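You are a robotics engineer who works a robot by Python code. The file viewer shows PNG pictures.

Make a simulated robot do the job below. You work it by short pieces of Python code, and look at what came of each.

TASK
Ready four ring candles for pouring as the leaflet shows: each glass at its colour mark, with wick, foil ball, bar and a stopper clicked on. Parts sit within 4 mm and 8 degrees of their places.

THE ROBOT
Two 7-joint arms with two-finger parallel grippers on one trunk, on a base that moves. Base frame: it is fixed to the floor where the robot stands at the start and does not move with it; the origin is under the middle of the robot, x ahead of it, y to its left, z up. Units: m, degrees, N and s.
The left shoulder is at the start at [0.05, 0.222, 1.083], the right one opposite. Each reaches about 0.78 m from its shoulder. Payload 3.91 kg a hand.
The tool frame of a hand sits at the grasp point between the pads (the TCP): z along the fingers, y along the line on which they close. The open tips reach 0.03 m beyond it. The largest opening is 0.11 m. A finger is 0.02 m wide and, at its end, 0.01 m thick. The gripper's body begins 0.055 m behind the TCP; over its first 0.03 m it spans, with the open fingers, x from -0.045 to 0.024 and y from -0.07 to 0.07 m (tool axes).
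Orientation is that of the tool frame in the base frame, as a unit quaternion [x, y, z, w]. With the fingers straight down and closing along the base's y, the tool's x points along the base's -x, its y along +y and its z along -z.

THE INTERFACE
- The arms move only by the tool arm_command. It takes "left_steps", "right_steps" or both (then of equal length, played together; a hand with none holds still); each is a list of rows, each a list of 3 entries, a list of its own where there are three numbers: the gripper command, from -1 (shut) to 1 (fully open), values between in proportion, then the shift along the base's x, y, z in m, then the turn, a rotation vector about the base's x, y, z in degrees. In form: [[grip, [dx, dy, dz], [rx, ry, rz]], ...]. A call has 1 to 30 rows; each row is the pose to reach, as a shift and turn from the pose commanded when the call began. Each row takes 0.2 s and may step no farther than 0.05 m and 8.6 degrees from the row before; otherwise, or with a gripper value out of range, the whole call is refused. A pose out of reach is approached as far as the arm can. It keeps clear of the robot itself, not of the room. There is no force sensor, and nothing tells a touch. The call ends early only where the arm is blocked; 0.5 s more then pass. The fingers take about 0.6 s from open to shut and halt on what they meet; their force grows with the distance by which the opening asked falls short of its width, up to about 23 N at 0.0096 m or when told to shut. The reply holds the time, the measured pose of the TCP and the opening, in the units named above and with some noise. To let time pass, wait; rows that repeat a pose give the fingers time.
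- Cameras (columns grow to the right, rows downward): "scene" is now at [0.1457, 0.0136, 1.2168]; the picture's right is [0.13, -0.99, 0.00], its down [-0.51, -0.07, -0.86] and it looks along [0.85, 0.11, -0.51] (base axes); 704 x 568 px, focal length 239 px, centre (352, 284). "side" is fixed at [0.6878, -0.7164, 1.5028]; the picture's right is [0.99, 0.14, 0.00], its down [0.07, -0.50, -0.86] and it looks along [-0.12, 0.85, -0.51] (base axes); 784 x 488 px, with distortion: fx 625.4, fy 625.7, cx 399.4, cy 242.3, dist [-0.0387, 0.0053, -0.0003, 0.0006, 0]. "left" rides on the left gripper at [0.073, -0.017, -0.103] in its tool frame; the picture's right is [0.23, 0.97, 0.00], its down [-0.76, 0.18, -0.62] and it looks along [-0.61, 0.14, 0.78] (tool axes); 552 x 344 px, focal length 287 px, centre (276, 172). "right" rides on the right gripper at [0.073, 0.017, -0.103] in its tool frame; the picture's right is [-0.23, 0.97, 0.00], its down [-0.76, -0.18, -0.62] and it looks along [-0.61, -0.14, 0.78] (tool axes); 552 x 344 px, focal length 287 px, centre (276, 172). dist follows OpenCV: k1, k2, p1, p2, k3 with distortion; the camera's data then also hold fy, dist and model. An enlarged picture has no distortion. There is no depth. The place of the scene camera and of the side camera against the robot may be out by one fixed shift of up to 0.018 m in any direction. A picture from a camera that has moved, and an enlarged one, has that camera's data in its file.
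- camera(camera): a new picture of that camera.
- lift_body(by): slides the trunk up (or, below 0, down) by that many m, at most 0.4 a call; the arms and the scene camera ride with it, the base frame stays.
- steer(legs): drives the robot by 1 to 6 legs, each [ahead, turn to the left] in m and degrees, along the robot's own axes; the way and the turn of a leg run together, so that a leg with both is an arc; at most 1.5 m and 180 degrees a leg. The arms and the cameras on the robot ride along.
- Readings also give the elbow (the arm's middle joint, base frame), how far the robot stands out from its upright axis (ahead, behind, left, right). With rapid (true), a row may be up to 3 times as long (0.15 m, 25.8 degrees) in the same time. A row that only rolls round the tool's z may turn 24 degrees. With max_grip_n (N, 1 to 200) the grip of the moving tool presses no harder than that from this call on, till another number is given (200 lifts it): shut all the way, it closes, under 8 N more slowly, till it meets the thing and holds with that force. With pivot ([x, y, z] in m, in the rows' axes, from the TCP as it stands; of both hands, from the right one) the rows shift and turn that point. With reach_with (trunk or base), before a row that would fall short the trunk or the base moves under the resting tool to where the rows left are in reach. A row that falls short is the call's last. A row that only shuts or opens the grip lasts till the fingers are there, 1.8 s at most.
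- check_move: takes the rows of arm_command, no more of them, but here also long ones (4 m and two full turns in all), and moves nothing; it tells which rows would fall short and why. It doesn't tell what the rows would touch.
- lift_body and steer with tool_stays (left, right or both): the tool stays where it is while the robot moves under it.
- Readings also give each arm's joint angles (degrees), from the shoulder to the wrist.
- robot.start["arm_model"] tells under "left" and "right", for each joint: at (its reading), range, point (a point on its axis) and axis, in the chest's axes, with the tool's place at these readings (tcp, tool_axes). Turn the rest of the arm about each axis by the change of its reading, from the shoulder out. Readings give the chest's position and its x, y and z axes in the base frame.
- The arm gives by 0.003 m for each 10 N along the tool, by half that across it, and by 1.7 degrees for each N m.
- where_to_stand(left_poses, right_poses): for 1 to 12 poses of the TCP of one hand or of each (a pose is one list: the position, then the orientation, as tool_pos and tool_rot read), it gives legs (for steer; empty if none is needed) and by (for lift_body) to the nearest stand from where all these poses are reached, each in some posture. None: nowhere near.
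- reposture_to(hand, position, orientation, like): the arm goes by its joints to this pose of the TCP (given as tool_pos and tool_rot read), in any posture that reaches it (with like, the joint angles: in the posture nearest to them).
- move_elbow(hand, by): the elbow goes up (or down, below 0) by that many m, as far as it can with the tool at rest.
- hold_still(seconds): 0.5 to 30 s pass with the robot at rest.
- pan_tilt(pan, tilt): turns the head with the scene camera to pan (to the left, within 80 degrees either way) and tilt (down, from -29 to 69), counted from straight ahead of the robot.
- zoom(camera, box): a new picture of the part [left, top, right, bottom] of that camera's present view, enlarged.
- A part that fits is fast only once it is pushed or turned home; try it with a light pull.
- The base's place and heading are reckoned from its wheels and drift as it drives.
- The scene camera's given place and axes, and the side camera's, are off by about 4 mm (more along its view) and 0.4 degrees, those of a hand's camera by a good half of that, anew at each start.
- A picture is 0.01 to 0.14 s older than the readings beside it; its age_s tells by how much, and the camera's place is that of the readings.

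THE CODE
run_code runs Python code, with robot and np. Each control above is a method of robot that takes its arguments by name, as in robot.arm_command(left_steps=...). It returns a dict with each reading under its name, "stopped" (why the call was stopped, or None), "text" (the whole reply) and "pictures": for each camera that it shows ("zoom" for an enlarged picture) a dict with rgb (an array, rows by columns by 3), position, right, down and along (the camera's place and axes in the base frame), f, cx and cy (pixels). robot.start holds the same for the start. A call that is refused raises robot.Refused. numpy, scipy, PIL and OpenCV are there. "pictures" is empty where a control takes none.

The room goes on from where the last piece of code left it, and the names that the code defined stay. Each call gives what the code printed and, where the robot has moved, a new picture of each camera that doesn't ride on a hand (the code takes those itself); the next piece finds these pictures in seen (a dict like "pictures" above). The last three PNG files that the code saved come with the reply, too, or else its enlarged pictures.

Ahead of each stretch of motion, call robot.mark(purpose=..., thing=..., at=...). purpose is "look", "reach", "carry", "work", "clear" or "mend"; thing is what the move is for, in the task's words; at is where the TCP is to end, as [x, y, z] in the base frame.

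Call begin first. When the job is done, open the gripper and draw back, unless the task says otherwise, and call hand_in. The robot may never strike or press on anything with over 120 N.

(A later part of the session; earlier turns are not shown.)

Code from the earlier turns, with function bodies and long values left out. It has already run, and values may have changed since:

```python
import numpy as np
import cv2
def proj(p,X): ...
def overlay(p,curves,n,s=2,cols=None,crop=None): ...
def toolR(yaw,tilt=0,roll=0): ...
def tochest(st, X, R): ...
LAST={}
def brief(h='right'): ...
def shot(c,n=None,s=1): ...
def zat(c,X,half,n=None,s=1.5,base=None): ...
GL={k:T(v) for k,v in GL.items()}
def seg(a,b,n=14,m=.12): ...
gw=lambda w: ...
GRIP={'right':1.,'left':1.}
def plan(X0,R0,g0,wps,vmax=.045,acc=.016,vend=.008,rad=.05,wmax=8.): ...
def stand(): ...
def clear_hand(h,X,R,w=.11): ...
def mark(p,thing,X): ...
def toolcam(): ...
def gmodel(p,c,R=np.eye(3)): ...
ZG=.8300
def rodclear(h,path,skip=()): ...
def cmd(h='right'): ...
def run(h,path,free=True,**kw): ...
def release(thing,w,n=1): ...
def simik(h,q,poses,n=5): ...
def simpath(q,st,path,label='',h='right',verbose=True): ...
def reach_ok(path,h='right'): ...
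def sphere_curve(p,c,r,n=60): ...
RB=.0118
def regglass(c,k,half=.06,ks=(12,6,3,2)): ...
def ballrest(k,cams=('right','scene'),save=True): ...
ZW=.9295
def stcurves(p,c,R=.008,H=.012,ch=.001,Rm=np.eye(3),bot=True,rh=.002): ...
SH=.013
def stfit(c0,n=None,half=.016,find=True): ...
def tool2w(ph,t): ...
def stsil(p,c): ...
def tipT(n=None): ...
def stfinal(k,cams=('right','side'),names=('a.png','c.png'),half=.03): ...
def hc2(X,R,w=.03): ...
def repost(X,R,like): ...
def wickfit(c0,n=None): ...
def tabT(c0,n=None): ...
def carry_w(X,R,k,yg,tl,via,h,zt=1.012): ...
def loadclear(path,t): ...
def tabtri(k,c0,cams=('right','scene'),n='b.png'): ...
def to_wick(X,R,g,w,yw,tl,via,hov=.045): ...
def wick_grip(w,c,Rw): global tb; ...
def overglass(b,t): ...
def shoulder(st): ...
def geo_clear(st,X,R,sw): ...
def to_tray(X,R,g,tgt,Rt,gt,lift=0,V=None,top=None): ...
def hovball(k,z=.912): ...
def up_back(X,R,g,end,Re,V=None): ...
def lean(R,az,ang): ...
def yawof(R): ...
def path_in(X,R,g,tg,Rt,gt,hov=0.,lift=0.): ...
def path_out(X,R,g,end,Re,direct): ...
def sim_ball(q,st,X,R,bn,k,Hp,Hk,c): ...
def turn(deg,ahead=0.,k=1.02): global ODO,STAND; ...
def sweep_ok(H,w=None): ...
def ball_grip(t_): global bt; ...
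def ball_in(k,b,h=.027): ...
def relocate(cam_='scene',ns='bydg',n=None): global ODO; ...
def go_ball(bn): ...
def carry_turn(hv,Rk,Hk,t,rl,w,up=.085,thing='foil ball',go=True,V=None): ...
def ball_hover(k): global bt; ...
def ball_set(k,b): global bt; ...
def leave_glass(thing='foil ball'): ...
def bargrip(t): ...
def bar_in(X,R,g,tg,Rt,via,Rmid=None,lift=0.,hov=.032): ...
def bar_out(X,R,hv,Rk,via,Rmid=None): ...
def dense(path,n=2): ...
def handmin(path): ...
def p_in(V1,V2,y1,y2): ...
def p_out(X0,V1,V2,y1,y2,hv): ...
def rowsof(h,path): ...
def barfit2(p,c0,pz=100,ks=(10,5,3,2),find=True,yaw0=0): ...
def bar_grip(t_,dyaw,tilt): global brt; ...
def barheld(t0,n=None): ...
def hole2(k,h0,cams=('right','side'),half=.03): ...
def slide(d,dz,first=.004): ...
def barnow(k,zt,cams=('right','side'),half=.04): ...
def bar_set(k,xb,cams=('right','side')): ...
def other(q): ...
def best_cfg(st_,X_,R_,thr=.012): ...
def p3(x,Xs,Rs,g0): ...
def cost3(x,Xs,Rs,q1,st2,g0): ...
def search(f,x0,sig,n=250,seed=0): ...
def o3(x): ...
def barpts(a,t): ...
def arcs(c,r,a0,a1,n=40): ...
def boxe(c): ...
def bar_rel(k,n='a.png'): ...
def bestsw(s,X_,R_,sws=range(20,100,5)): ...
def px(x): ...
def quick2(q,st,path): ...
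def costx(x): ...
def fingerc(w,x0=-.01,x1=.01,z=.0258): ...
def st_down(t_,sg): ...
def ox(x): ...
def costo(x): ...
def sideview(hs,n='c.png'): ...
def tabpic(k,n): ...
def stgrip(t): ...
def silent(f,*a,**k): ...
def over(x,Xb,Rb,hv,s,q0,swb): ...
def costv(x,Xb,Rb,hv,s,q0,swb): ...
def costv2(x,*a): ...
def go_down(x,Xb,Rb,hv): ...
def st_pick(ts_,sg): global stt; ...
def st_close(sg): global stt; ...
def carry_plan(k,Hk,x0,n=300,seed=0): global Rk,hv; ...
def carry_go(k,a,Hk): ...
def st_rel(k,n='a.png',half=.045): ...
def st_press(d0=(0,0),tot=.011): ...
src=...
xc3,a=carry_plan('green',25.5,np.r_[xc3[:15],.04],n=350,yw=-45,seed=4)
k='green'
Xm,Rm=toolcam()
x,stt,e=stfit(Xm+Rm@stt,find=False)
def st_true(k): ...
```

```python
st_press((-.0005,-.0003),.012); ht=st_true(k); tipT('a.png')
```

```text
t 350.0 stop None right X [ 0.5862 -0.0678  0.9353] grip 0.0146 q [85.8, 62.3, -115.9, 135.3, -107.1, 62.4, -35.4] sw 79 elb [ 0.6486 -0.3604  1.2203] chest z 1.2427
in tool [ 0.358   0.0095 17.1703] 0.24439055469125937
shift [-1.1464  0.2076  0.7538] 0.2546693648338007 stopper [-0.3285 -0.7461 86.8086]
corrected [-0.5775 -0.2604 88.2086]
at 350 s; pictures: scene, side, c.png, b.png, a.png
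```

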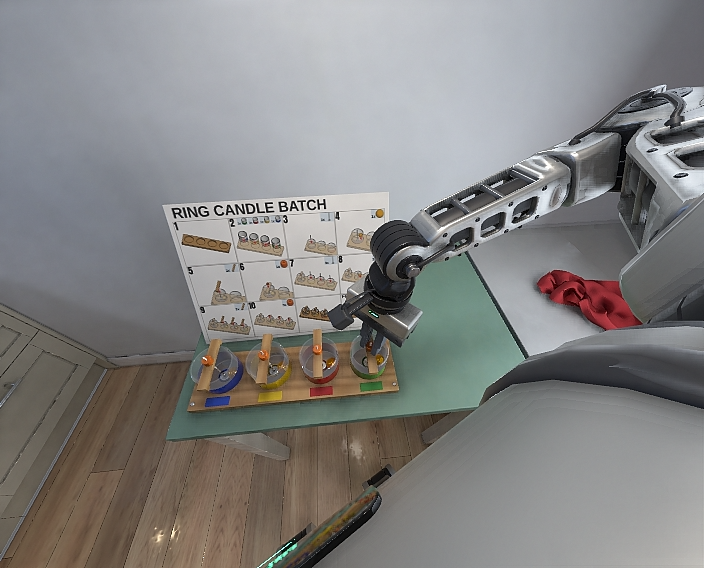

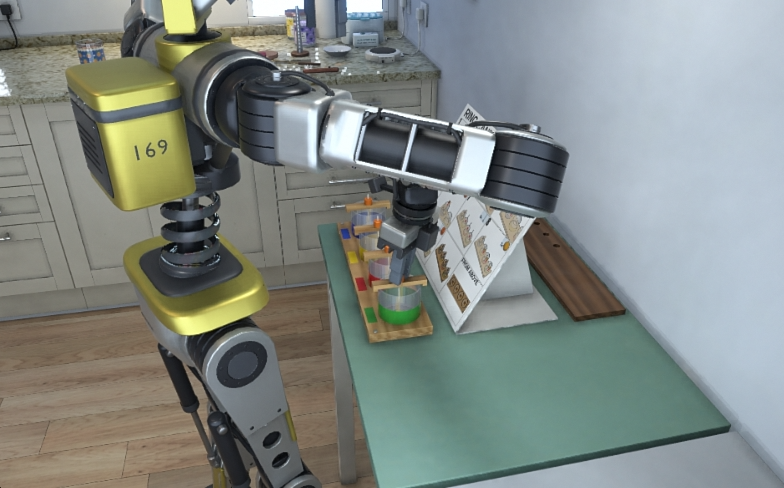

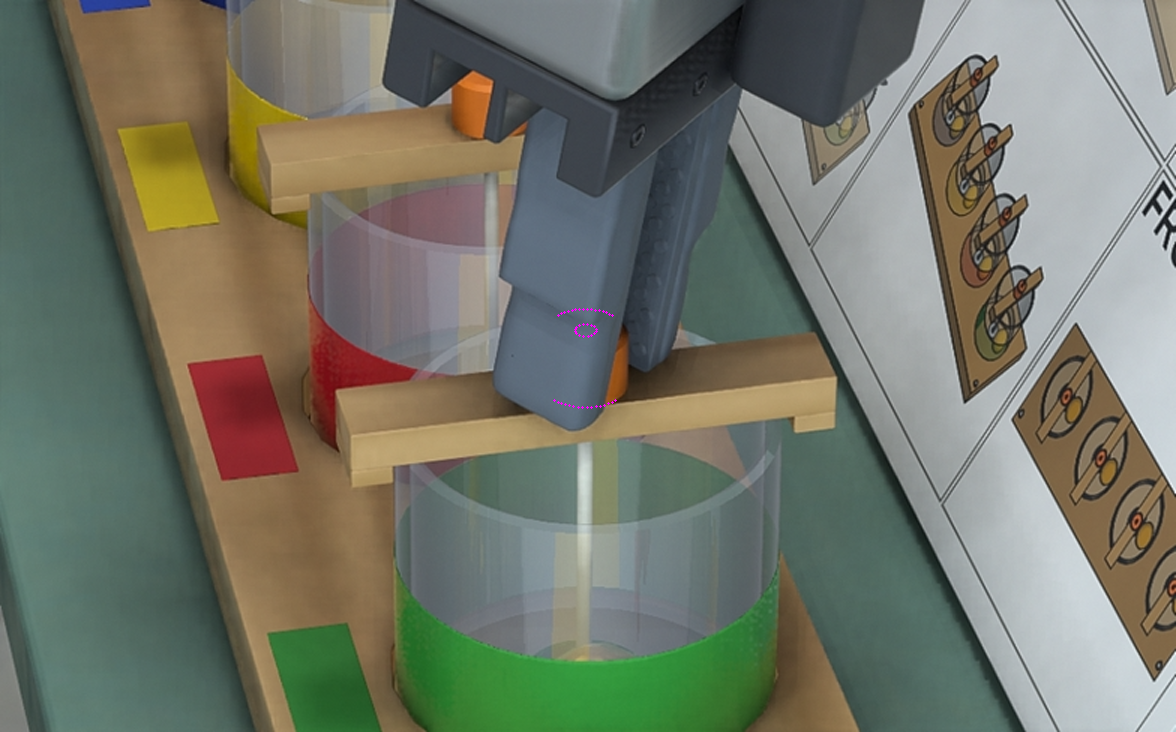

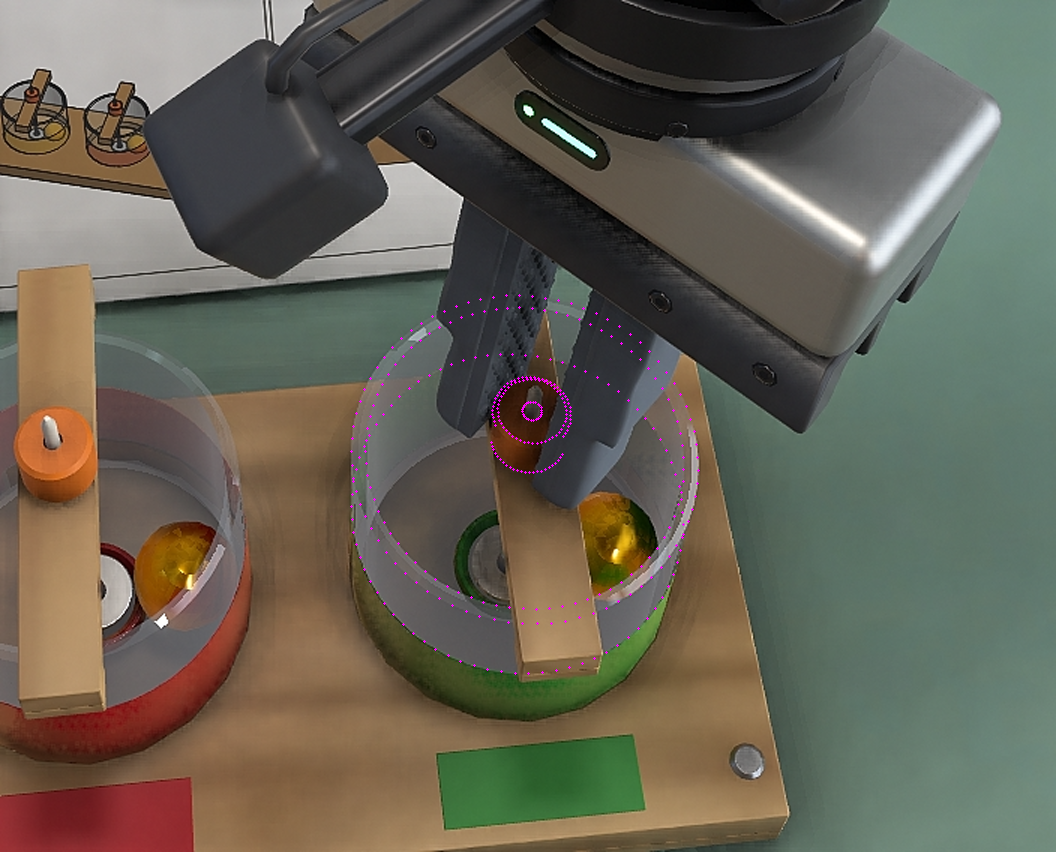

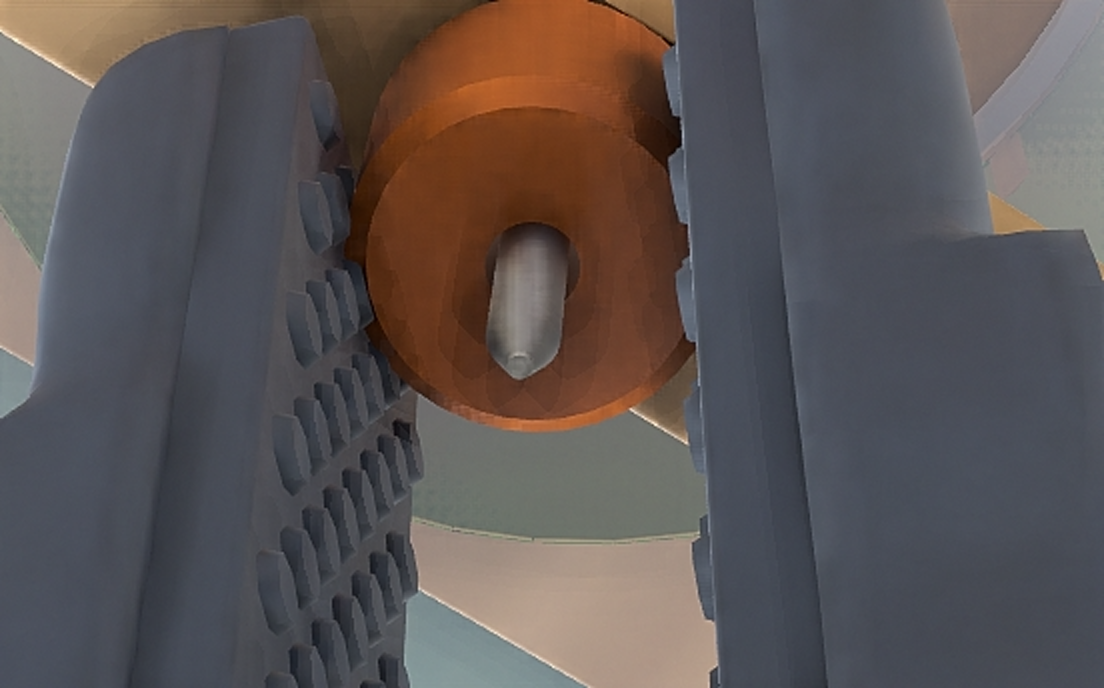

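```python
X,R=cmd(); g=GRIP['right']
run('right',[(X+[.0002,.0002,.0043],R,g),(X+[.0003,.0003,.007],R,g)],free=False); brief()
ht=st_true(k); tipT('a.png')
```

```text
t 350.7 stop None right X [ 0.5872 -0.0664  0.938 ] grip 0.0141 q [86.3, 62.5, -115.5, 135.7, -106.4, 63.1, -35.4] sw 79 elb [ 0.65   -0.3607  1.2252] chest z 1.2424
shift [-0.8512 -0.7536  0.8075] 0.23127143438824913 stopper [-0.4117 -1.1755 89.7793]
corrected [-0.6587 -0.693  91.1793]
at 351 s; pictures: scene, side, c.png, b.png, a.png
```

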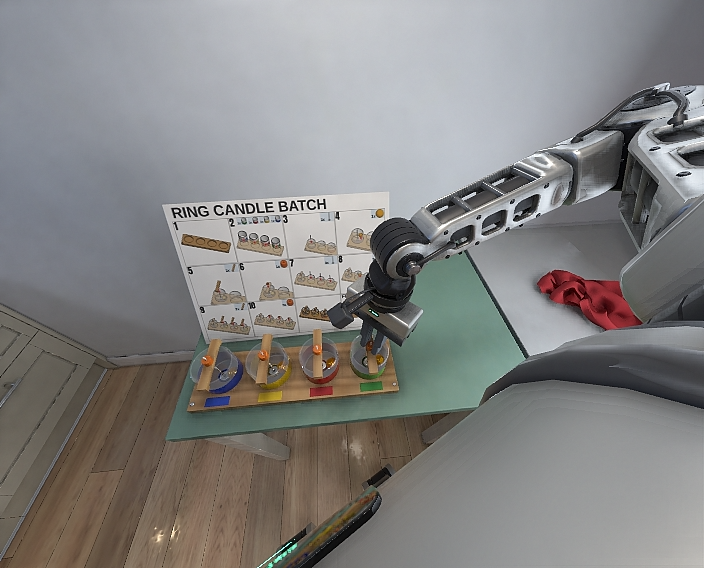

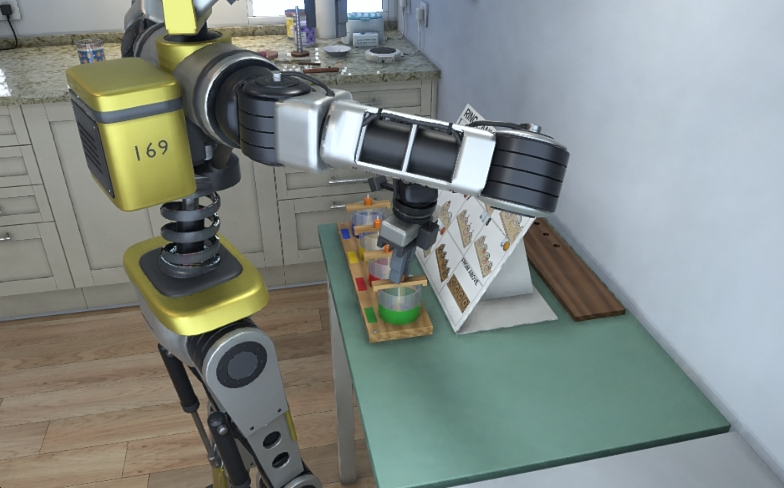

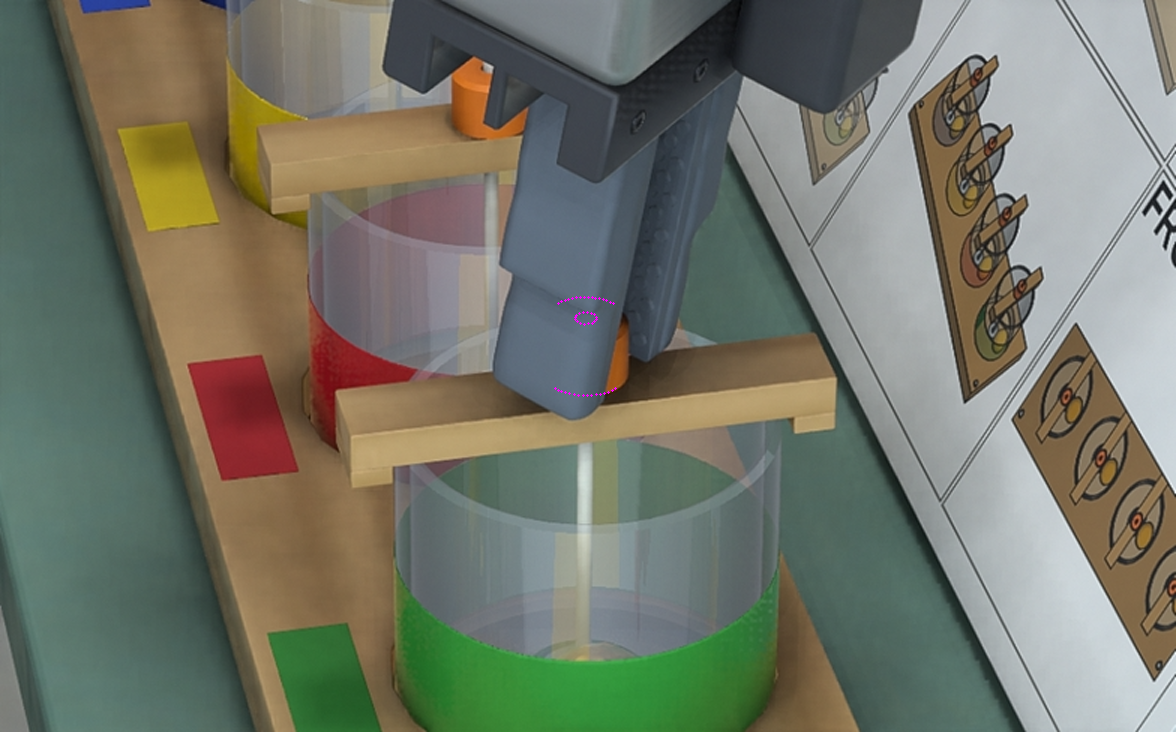

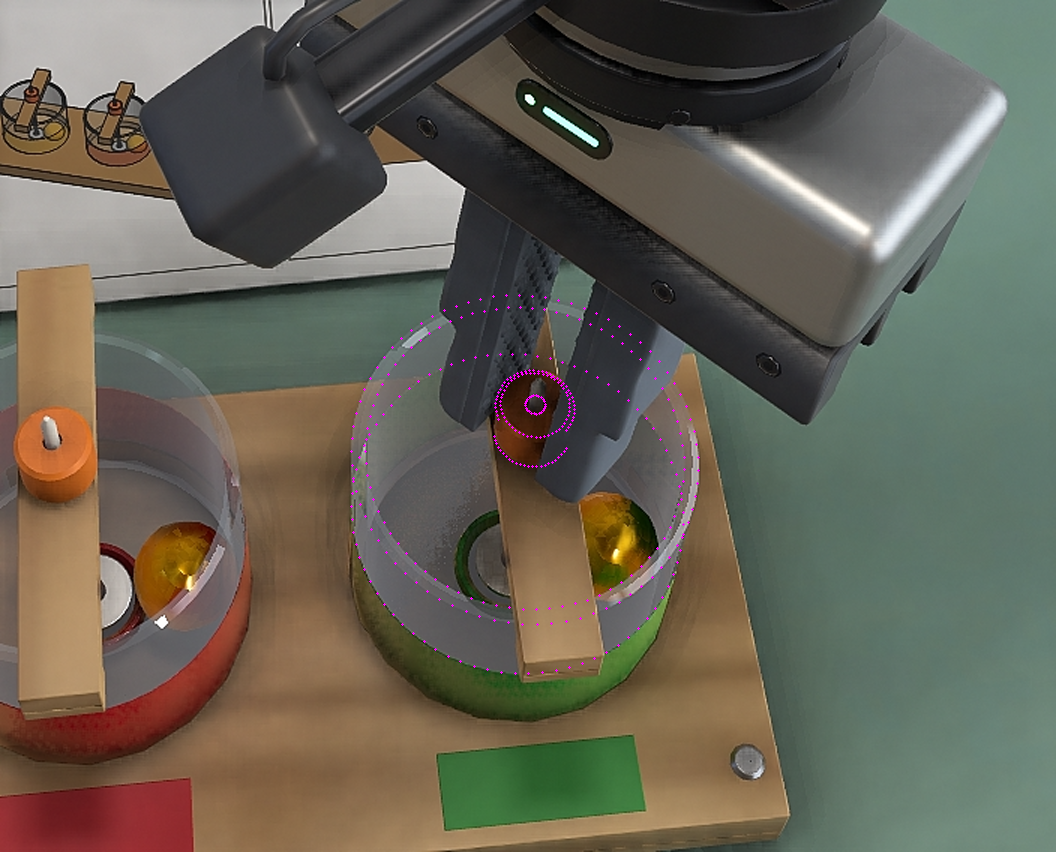

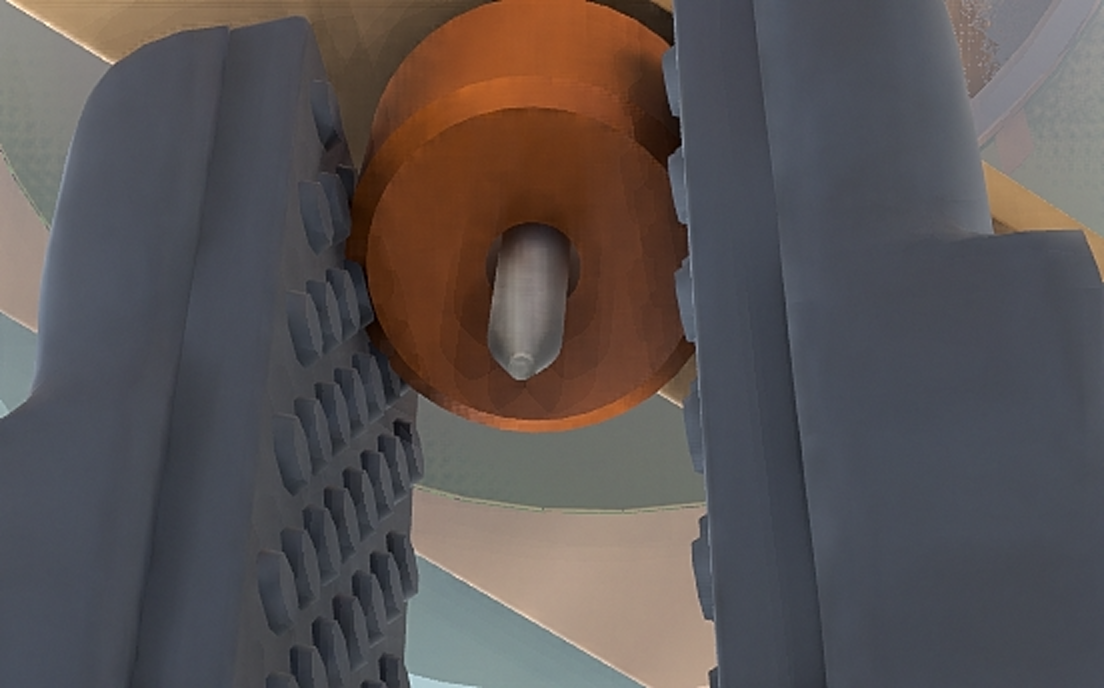

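```python
X,R=cmd()
run('right',[(X+[.0003,.0005,-.0018],R,g),(X+[.0003,.0005,-.0031],R,g)],free=False); brief()
hs=st_rel(k); d=(hs-GL[k])*1000
if np.abs(d[:2]).max()<2 and d[2]<88.2:
    release('stopper',.036,2); brief(); zat('right',GL[k]+[0,0,.05],.035,'a.png',2)
st=stand(); q=np.array(LAST['right_joint angles']); X,R=cmd(); g=GRIP['right']
a_end=plan(X,R,g,[(X+[0,0,.032],R,None,.015),(X+[.012,.025,.085],lean(R,215,4),gw(.06),.04),(np.array([.585,.085,1.125]),toolR(-70,-12),1.)],vend=.008)
simpath(q,st,a_end,'away'); print(rodclear('right',a_end),rodclear('right',a_end[-1:]),clear_hand('right',*a_end[-1][:2]),reach_ok(a_end))
for X_,R_,g_ in a_end: print(np.round(X_,3),round((g_+1)*.055,3))
```

```text
t 351.4 stop None right X [ 0.5877 -0.0679  0.9358] grip 0.0141 q [85.9, 62.4, -115.7, 135.2, -106.7, 62.8, -35.6] sw 79 elb [ 0.648  -0.3628  1.2239] chest z 1.2445
shift [ 0.0918 -0.162   0.5475] 0.2234288158573881 stopper [ 0.7154 -1.2962 87.2228]
t 352.2 stop None right X [ 0.5876 -0.0679  0.9357] grip 0.0363 q [85.9, 62.4, -115.7, 135.2, -106.7, 62.8, -35.6] sw 79 elb [ 0.648  -0.3628  1.2239] chest z 1.2445
away       n8 arm 0.156(r0) 0.263 hand 0.086 0.335 lim 7(J4 r1) sing 28 err 0.000 sw 79..82 end 79 [109.  34. -95. 122. -75.  74.   2.]
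{'blue': np.float64(0.203), 'yellow': np.float64(0.138), 'red': np.float64(0.066), 'green': np.float64(0.018)} {'blue': np.float64(0.208), 'yellow': np.float64(0.176), 'red': np.float64(0.175), 'green': np.float64(0.213)} (np.float64(0.1445982347657647), np.float64(0.3523456673738281)) True
[ 0.587 -0.066  0.951] 0.04
[ 0.591 -0.058  0.983] 0.049
[ 0.597 -0.036  1.02 ] 0.06
[ 0.595 -0.004  1.05 ] 0.074
[0.591 0.029 1.078] 0.088
[0.588 0.056 1.101] 0.098
[0.586 0.075 1.116] 0.106
[0.585 0.085 1.125] 0.11
at 352 s; pictures: scene, side, a.png
```

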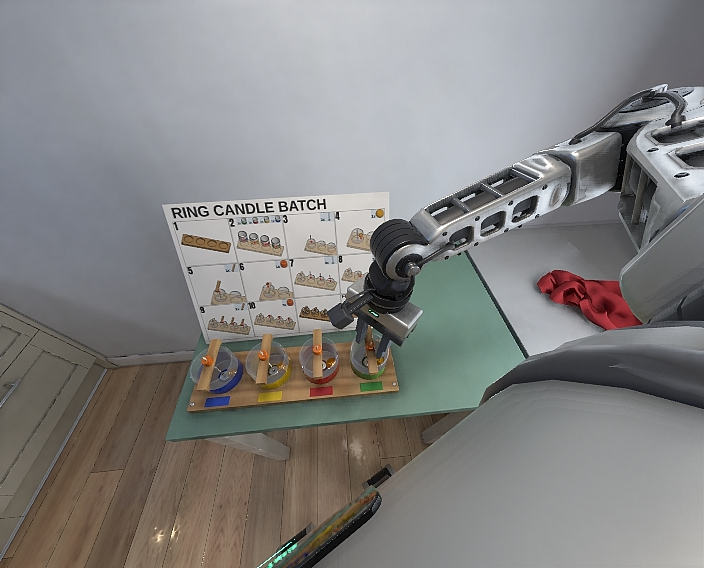

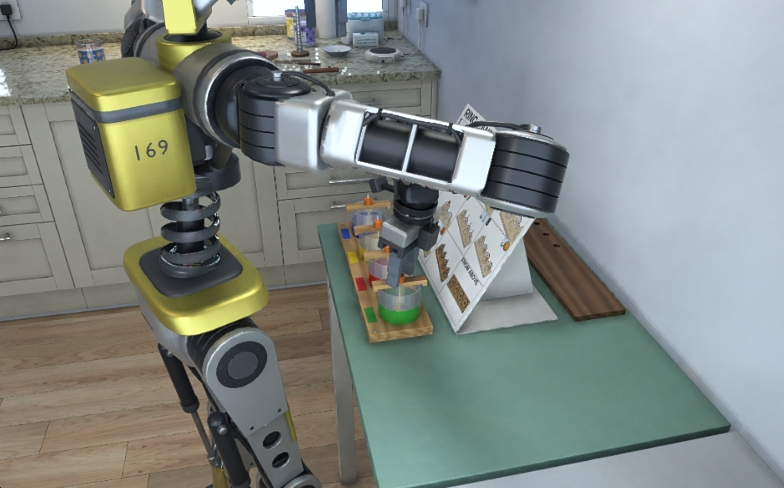

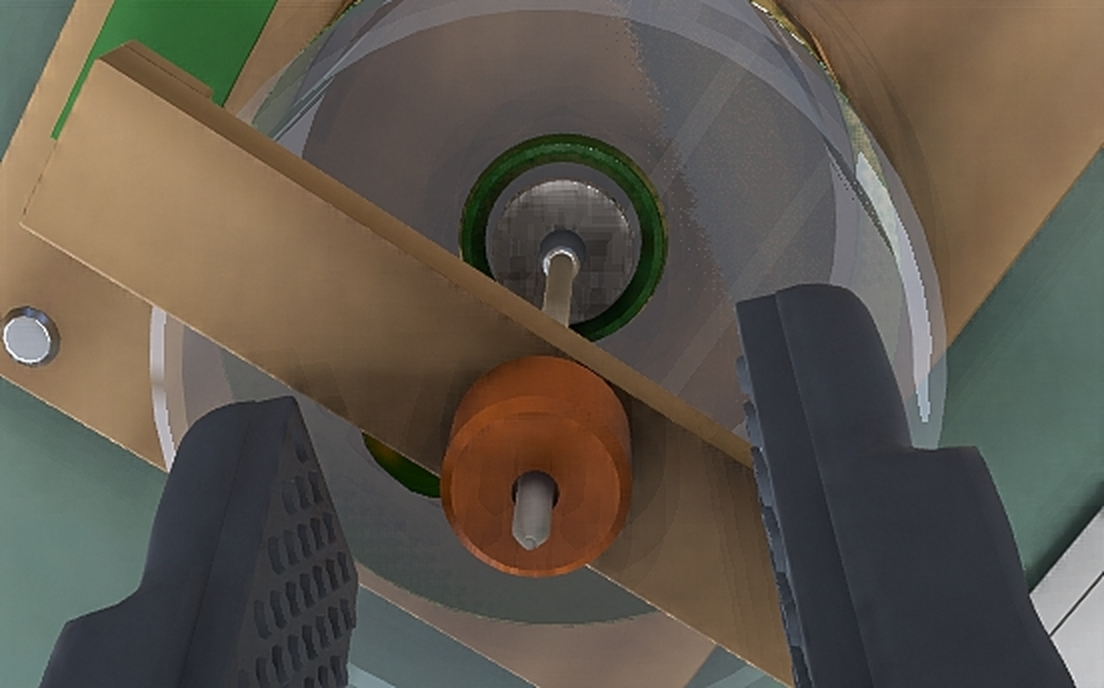

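```python
mark('clear','stopper',a_end[-1][0])
run('right',a_end); brief()
shot('right','a.png',2); zat('scene',np.array([.586,.083,.87]),.15,'b.png'); zat('side',np.array([.6,.06,.88]),.115,'c.png')
```

```text
t 354.8 stop None right X [0.5864 0.0847 1.1253] grip 0.1098 q [109.4, 34.3, -95.8, 122.7, -74.1, 73.9, 1.8] sw 79 elb [ 0.6878 -0.2267  1.3265] chest z 1.2445
at 355 s; pictures: scene, side, a.png, b.png, c.png
```

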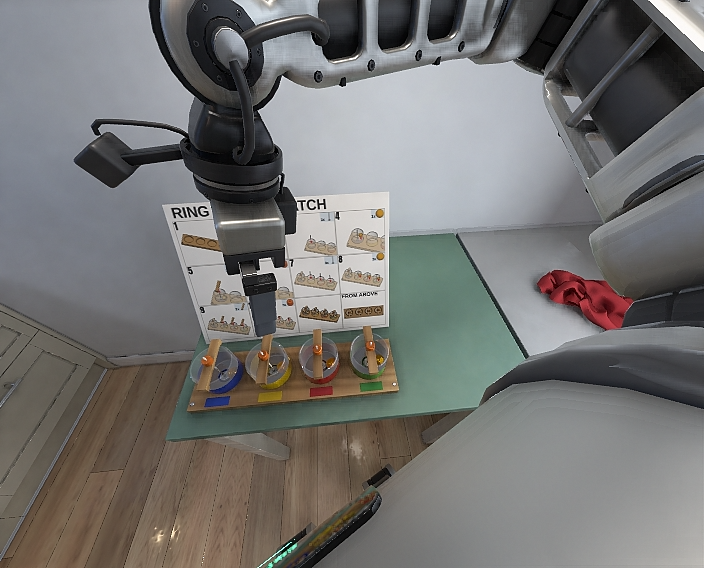

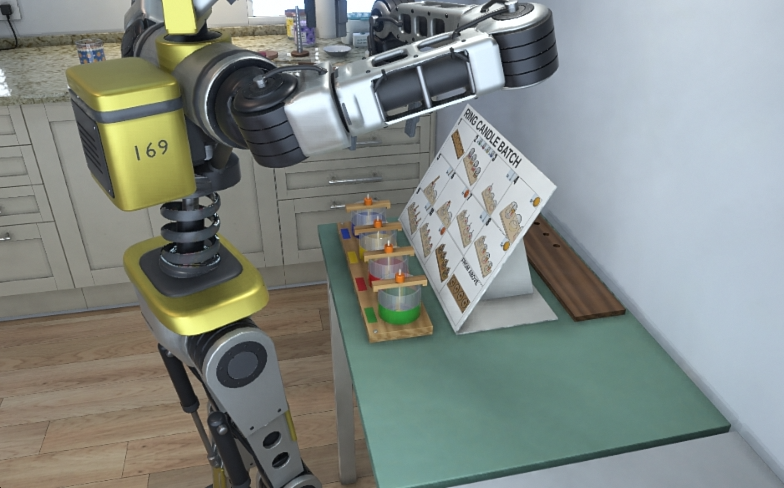

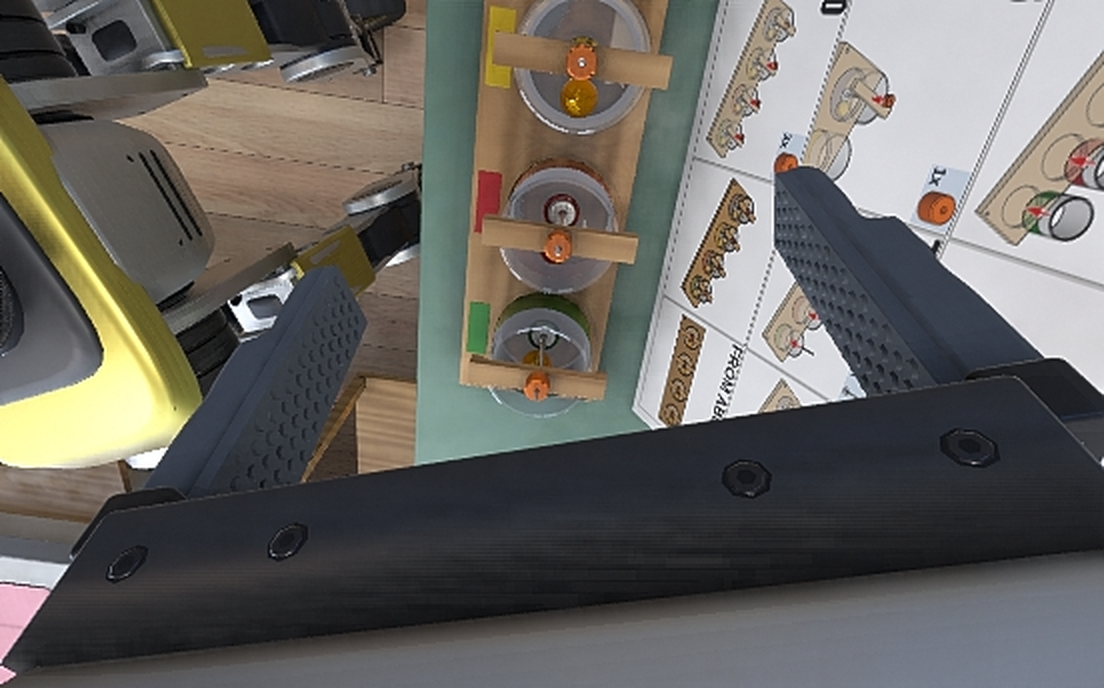

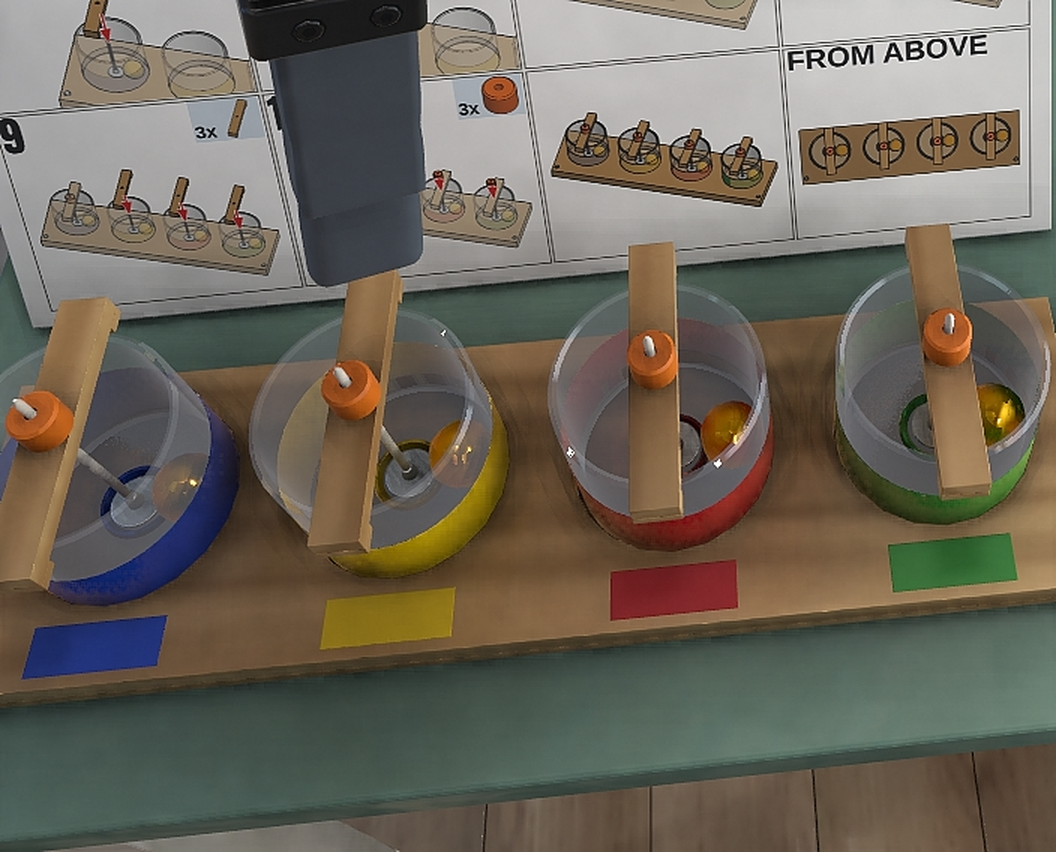

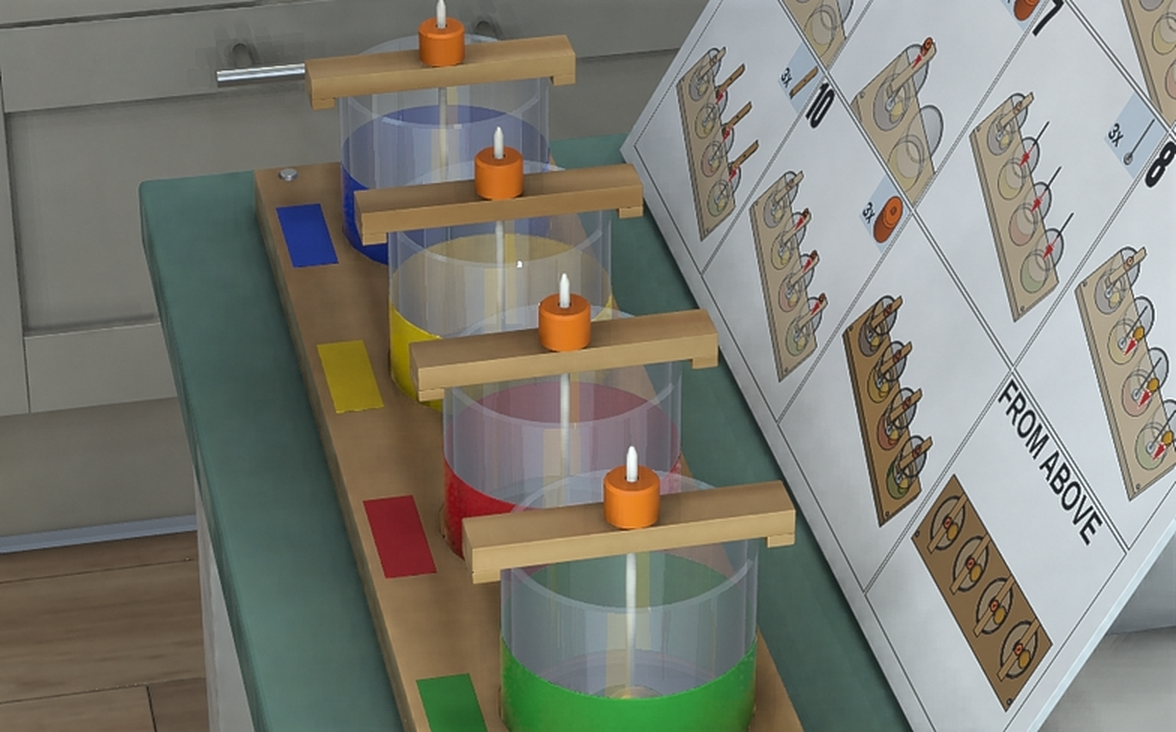

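```python
for kk in ('blue','yellow','red','green'):
    print('==',kk)
    qg,xg,eg=regglass('scene',kk,.055); print('glass',xg*1000,eg)
    barnow(kk,ZG+.0763,('scene','side')); stfinal(kk,('scene','side'))
print('left grip',LAST['left_grip_width'])
Xl=np.array([.70,-.075,.885]); zat('scene',Xl,.02,'b.png',1.5)
```

```text
== blue
glass [ 0.1814 -0.0575 -0.0784] 0.2669742720515423
bar [-0.9351  0.863  76.2252] [-1.3854 -0.1183  0.216 ] 0.27115910608578103
stopper [-0.1267  0.5051 88.2862] 0.3031571685520461
== yellow
glass [ 0.0123 -0.1217  0.0403] 0.2604778743198361
bar [-0.1771  0.4357 76.3089] [-1.0991 -0.0929 -0.1791] 0.2332111813481348
stopper [ 0.1206 -0.2498 88.4766] 0.47073593666292524
== red
glass [ 0.0226 -0.0585  0.3537] 0.2399975188195008
bar [ 0.785   0.5545 76.4055] [-0.517  -0.1183  0.5541] 0.26451321595401056
stopper [ 1.1681  0.0598 88.3363] 0.27647887205689503
== green
glass [0.0028 0.0174 0.2745] 0.2135135885181994
bar [-0.2994 -0.6679 76.5029] [-0.3614 -0.0809  0.0009] 0.2333476367394785
stopper [-0.6283 -0.4217 88.0197] 0.4809362891244786
left grip 0.1101
at 355 s; pictures: a.png, c.png, b.png
```

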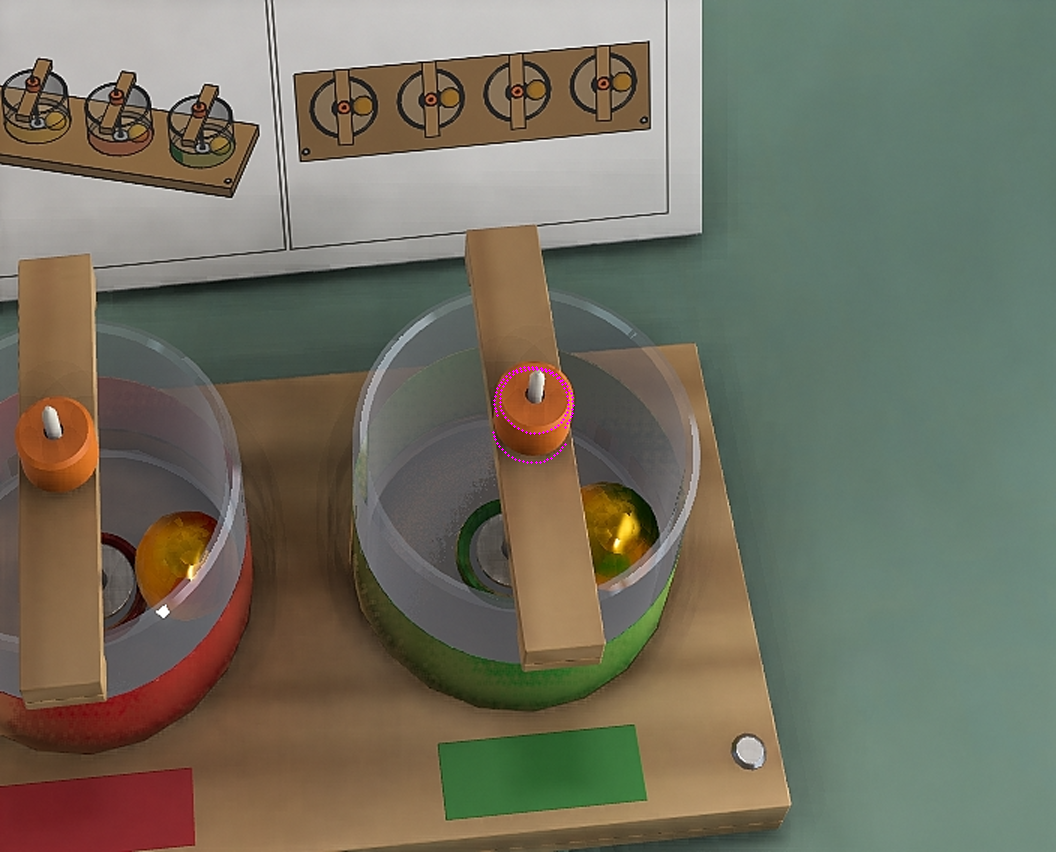

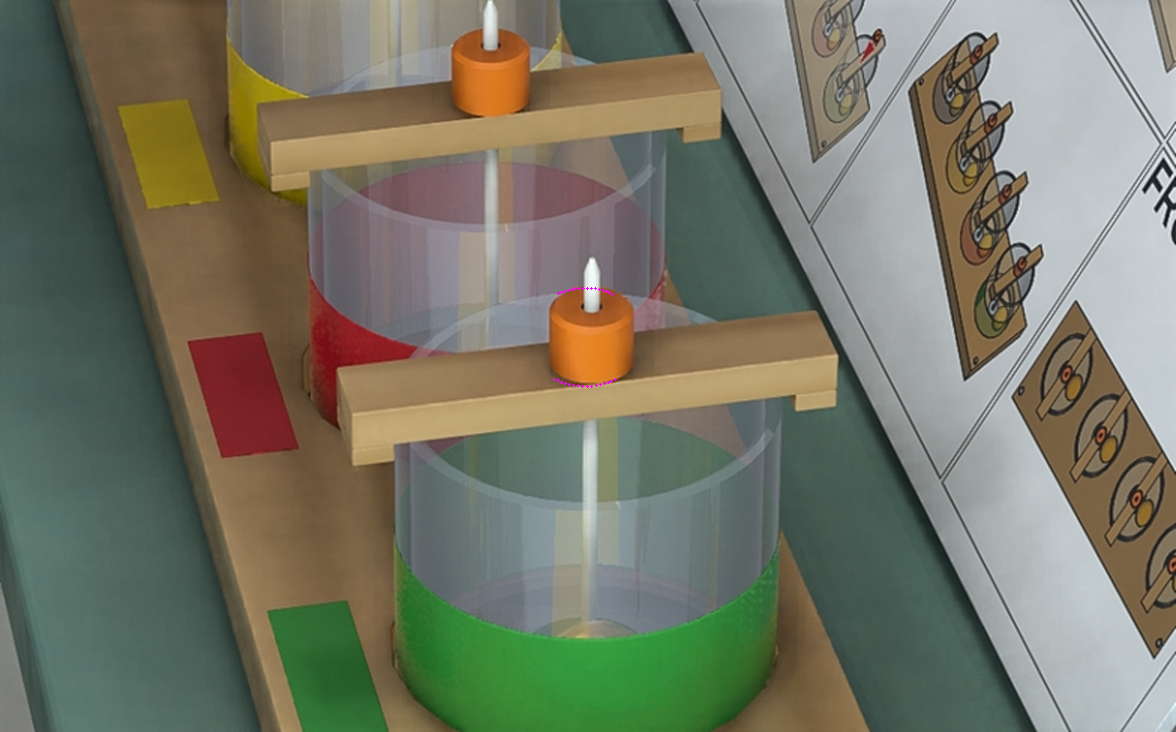

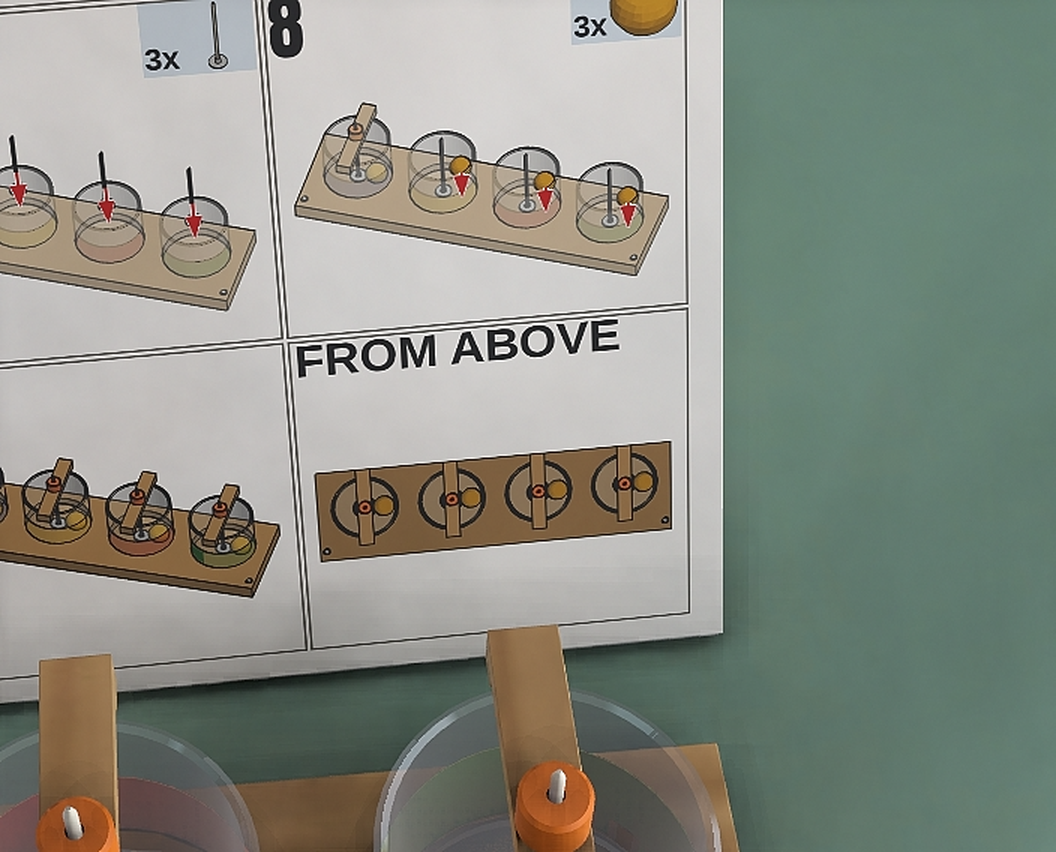

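```python
ims=[]
for kk,cams in (('blue',('scene',)),('yellow',('right','scene')),('red',('scene',)),('green',('scene',))):
    print(kk,end=' '); c=ballrest(kk,cams,save=False)
    p=regglass('scene',kk,.045)[0]; im=p['rgb'].copy(); im=cv2.resize(im,None,fx=3,fy=3,interpolation=cv2.INTER_CUBIC)
    for u,v in proj(p,sphere_curve(p,c,RB,40)): cv2.circle(im,(int(u*3+1),int(v*3+1)),1,(255,0,255),-1)
    for u,v in proj(p,sphere_curve(p,GL[kk]+[0,-.0215,.0046+RB],RB,24)): cv2.circle(im,(int(u*3+1),int(v*3+1)),1,(0,255,255),-1)
    u,v=(proj(p,c)[0]*3).astype(int); ims.append(im[v-200:v+200,u-220:u+180])
cv2.imwrite('a.png',np.hstack(ims)[...,::-1])
```

```text
blue ball at [ -0.8818 -22.03    16.4635] 0.2701436561253909
yellow ball at [ -0.4379 -20.7726   6.8342] 0.4025465089849874
red ball at [ -1.1173 -22.2175  16.5477] 0.4535715214644146
green ball at [ -2.3758 -21.6441  16.4268] 0.30601966578513945
at 355 s; pictures: a.png
```

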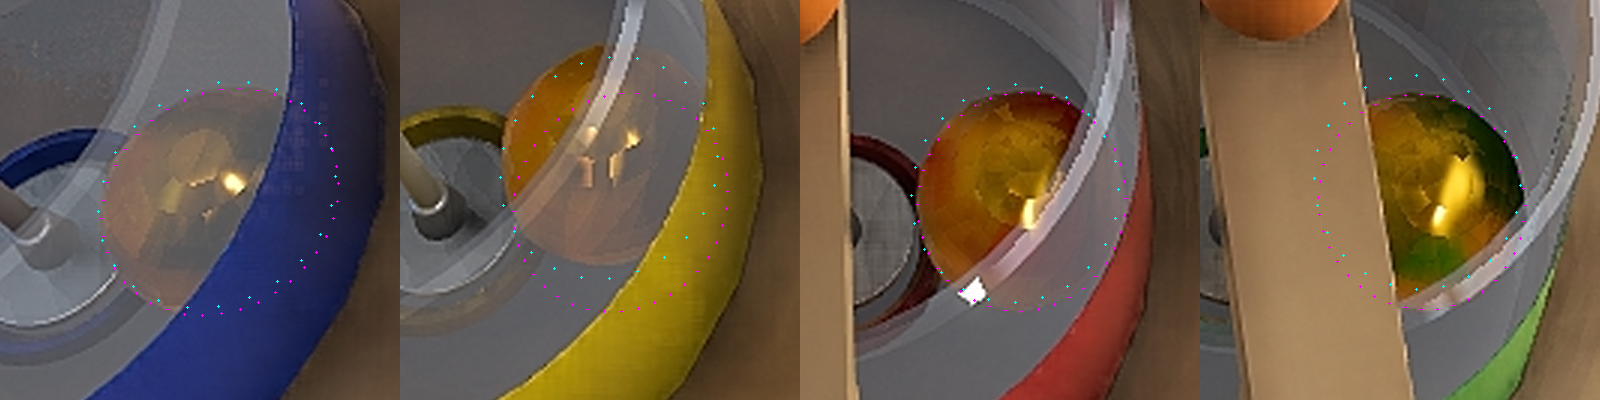

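Request:
hand_in()

```text
Handed in.
```

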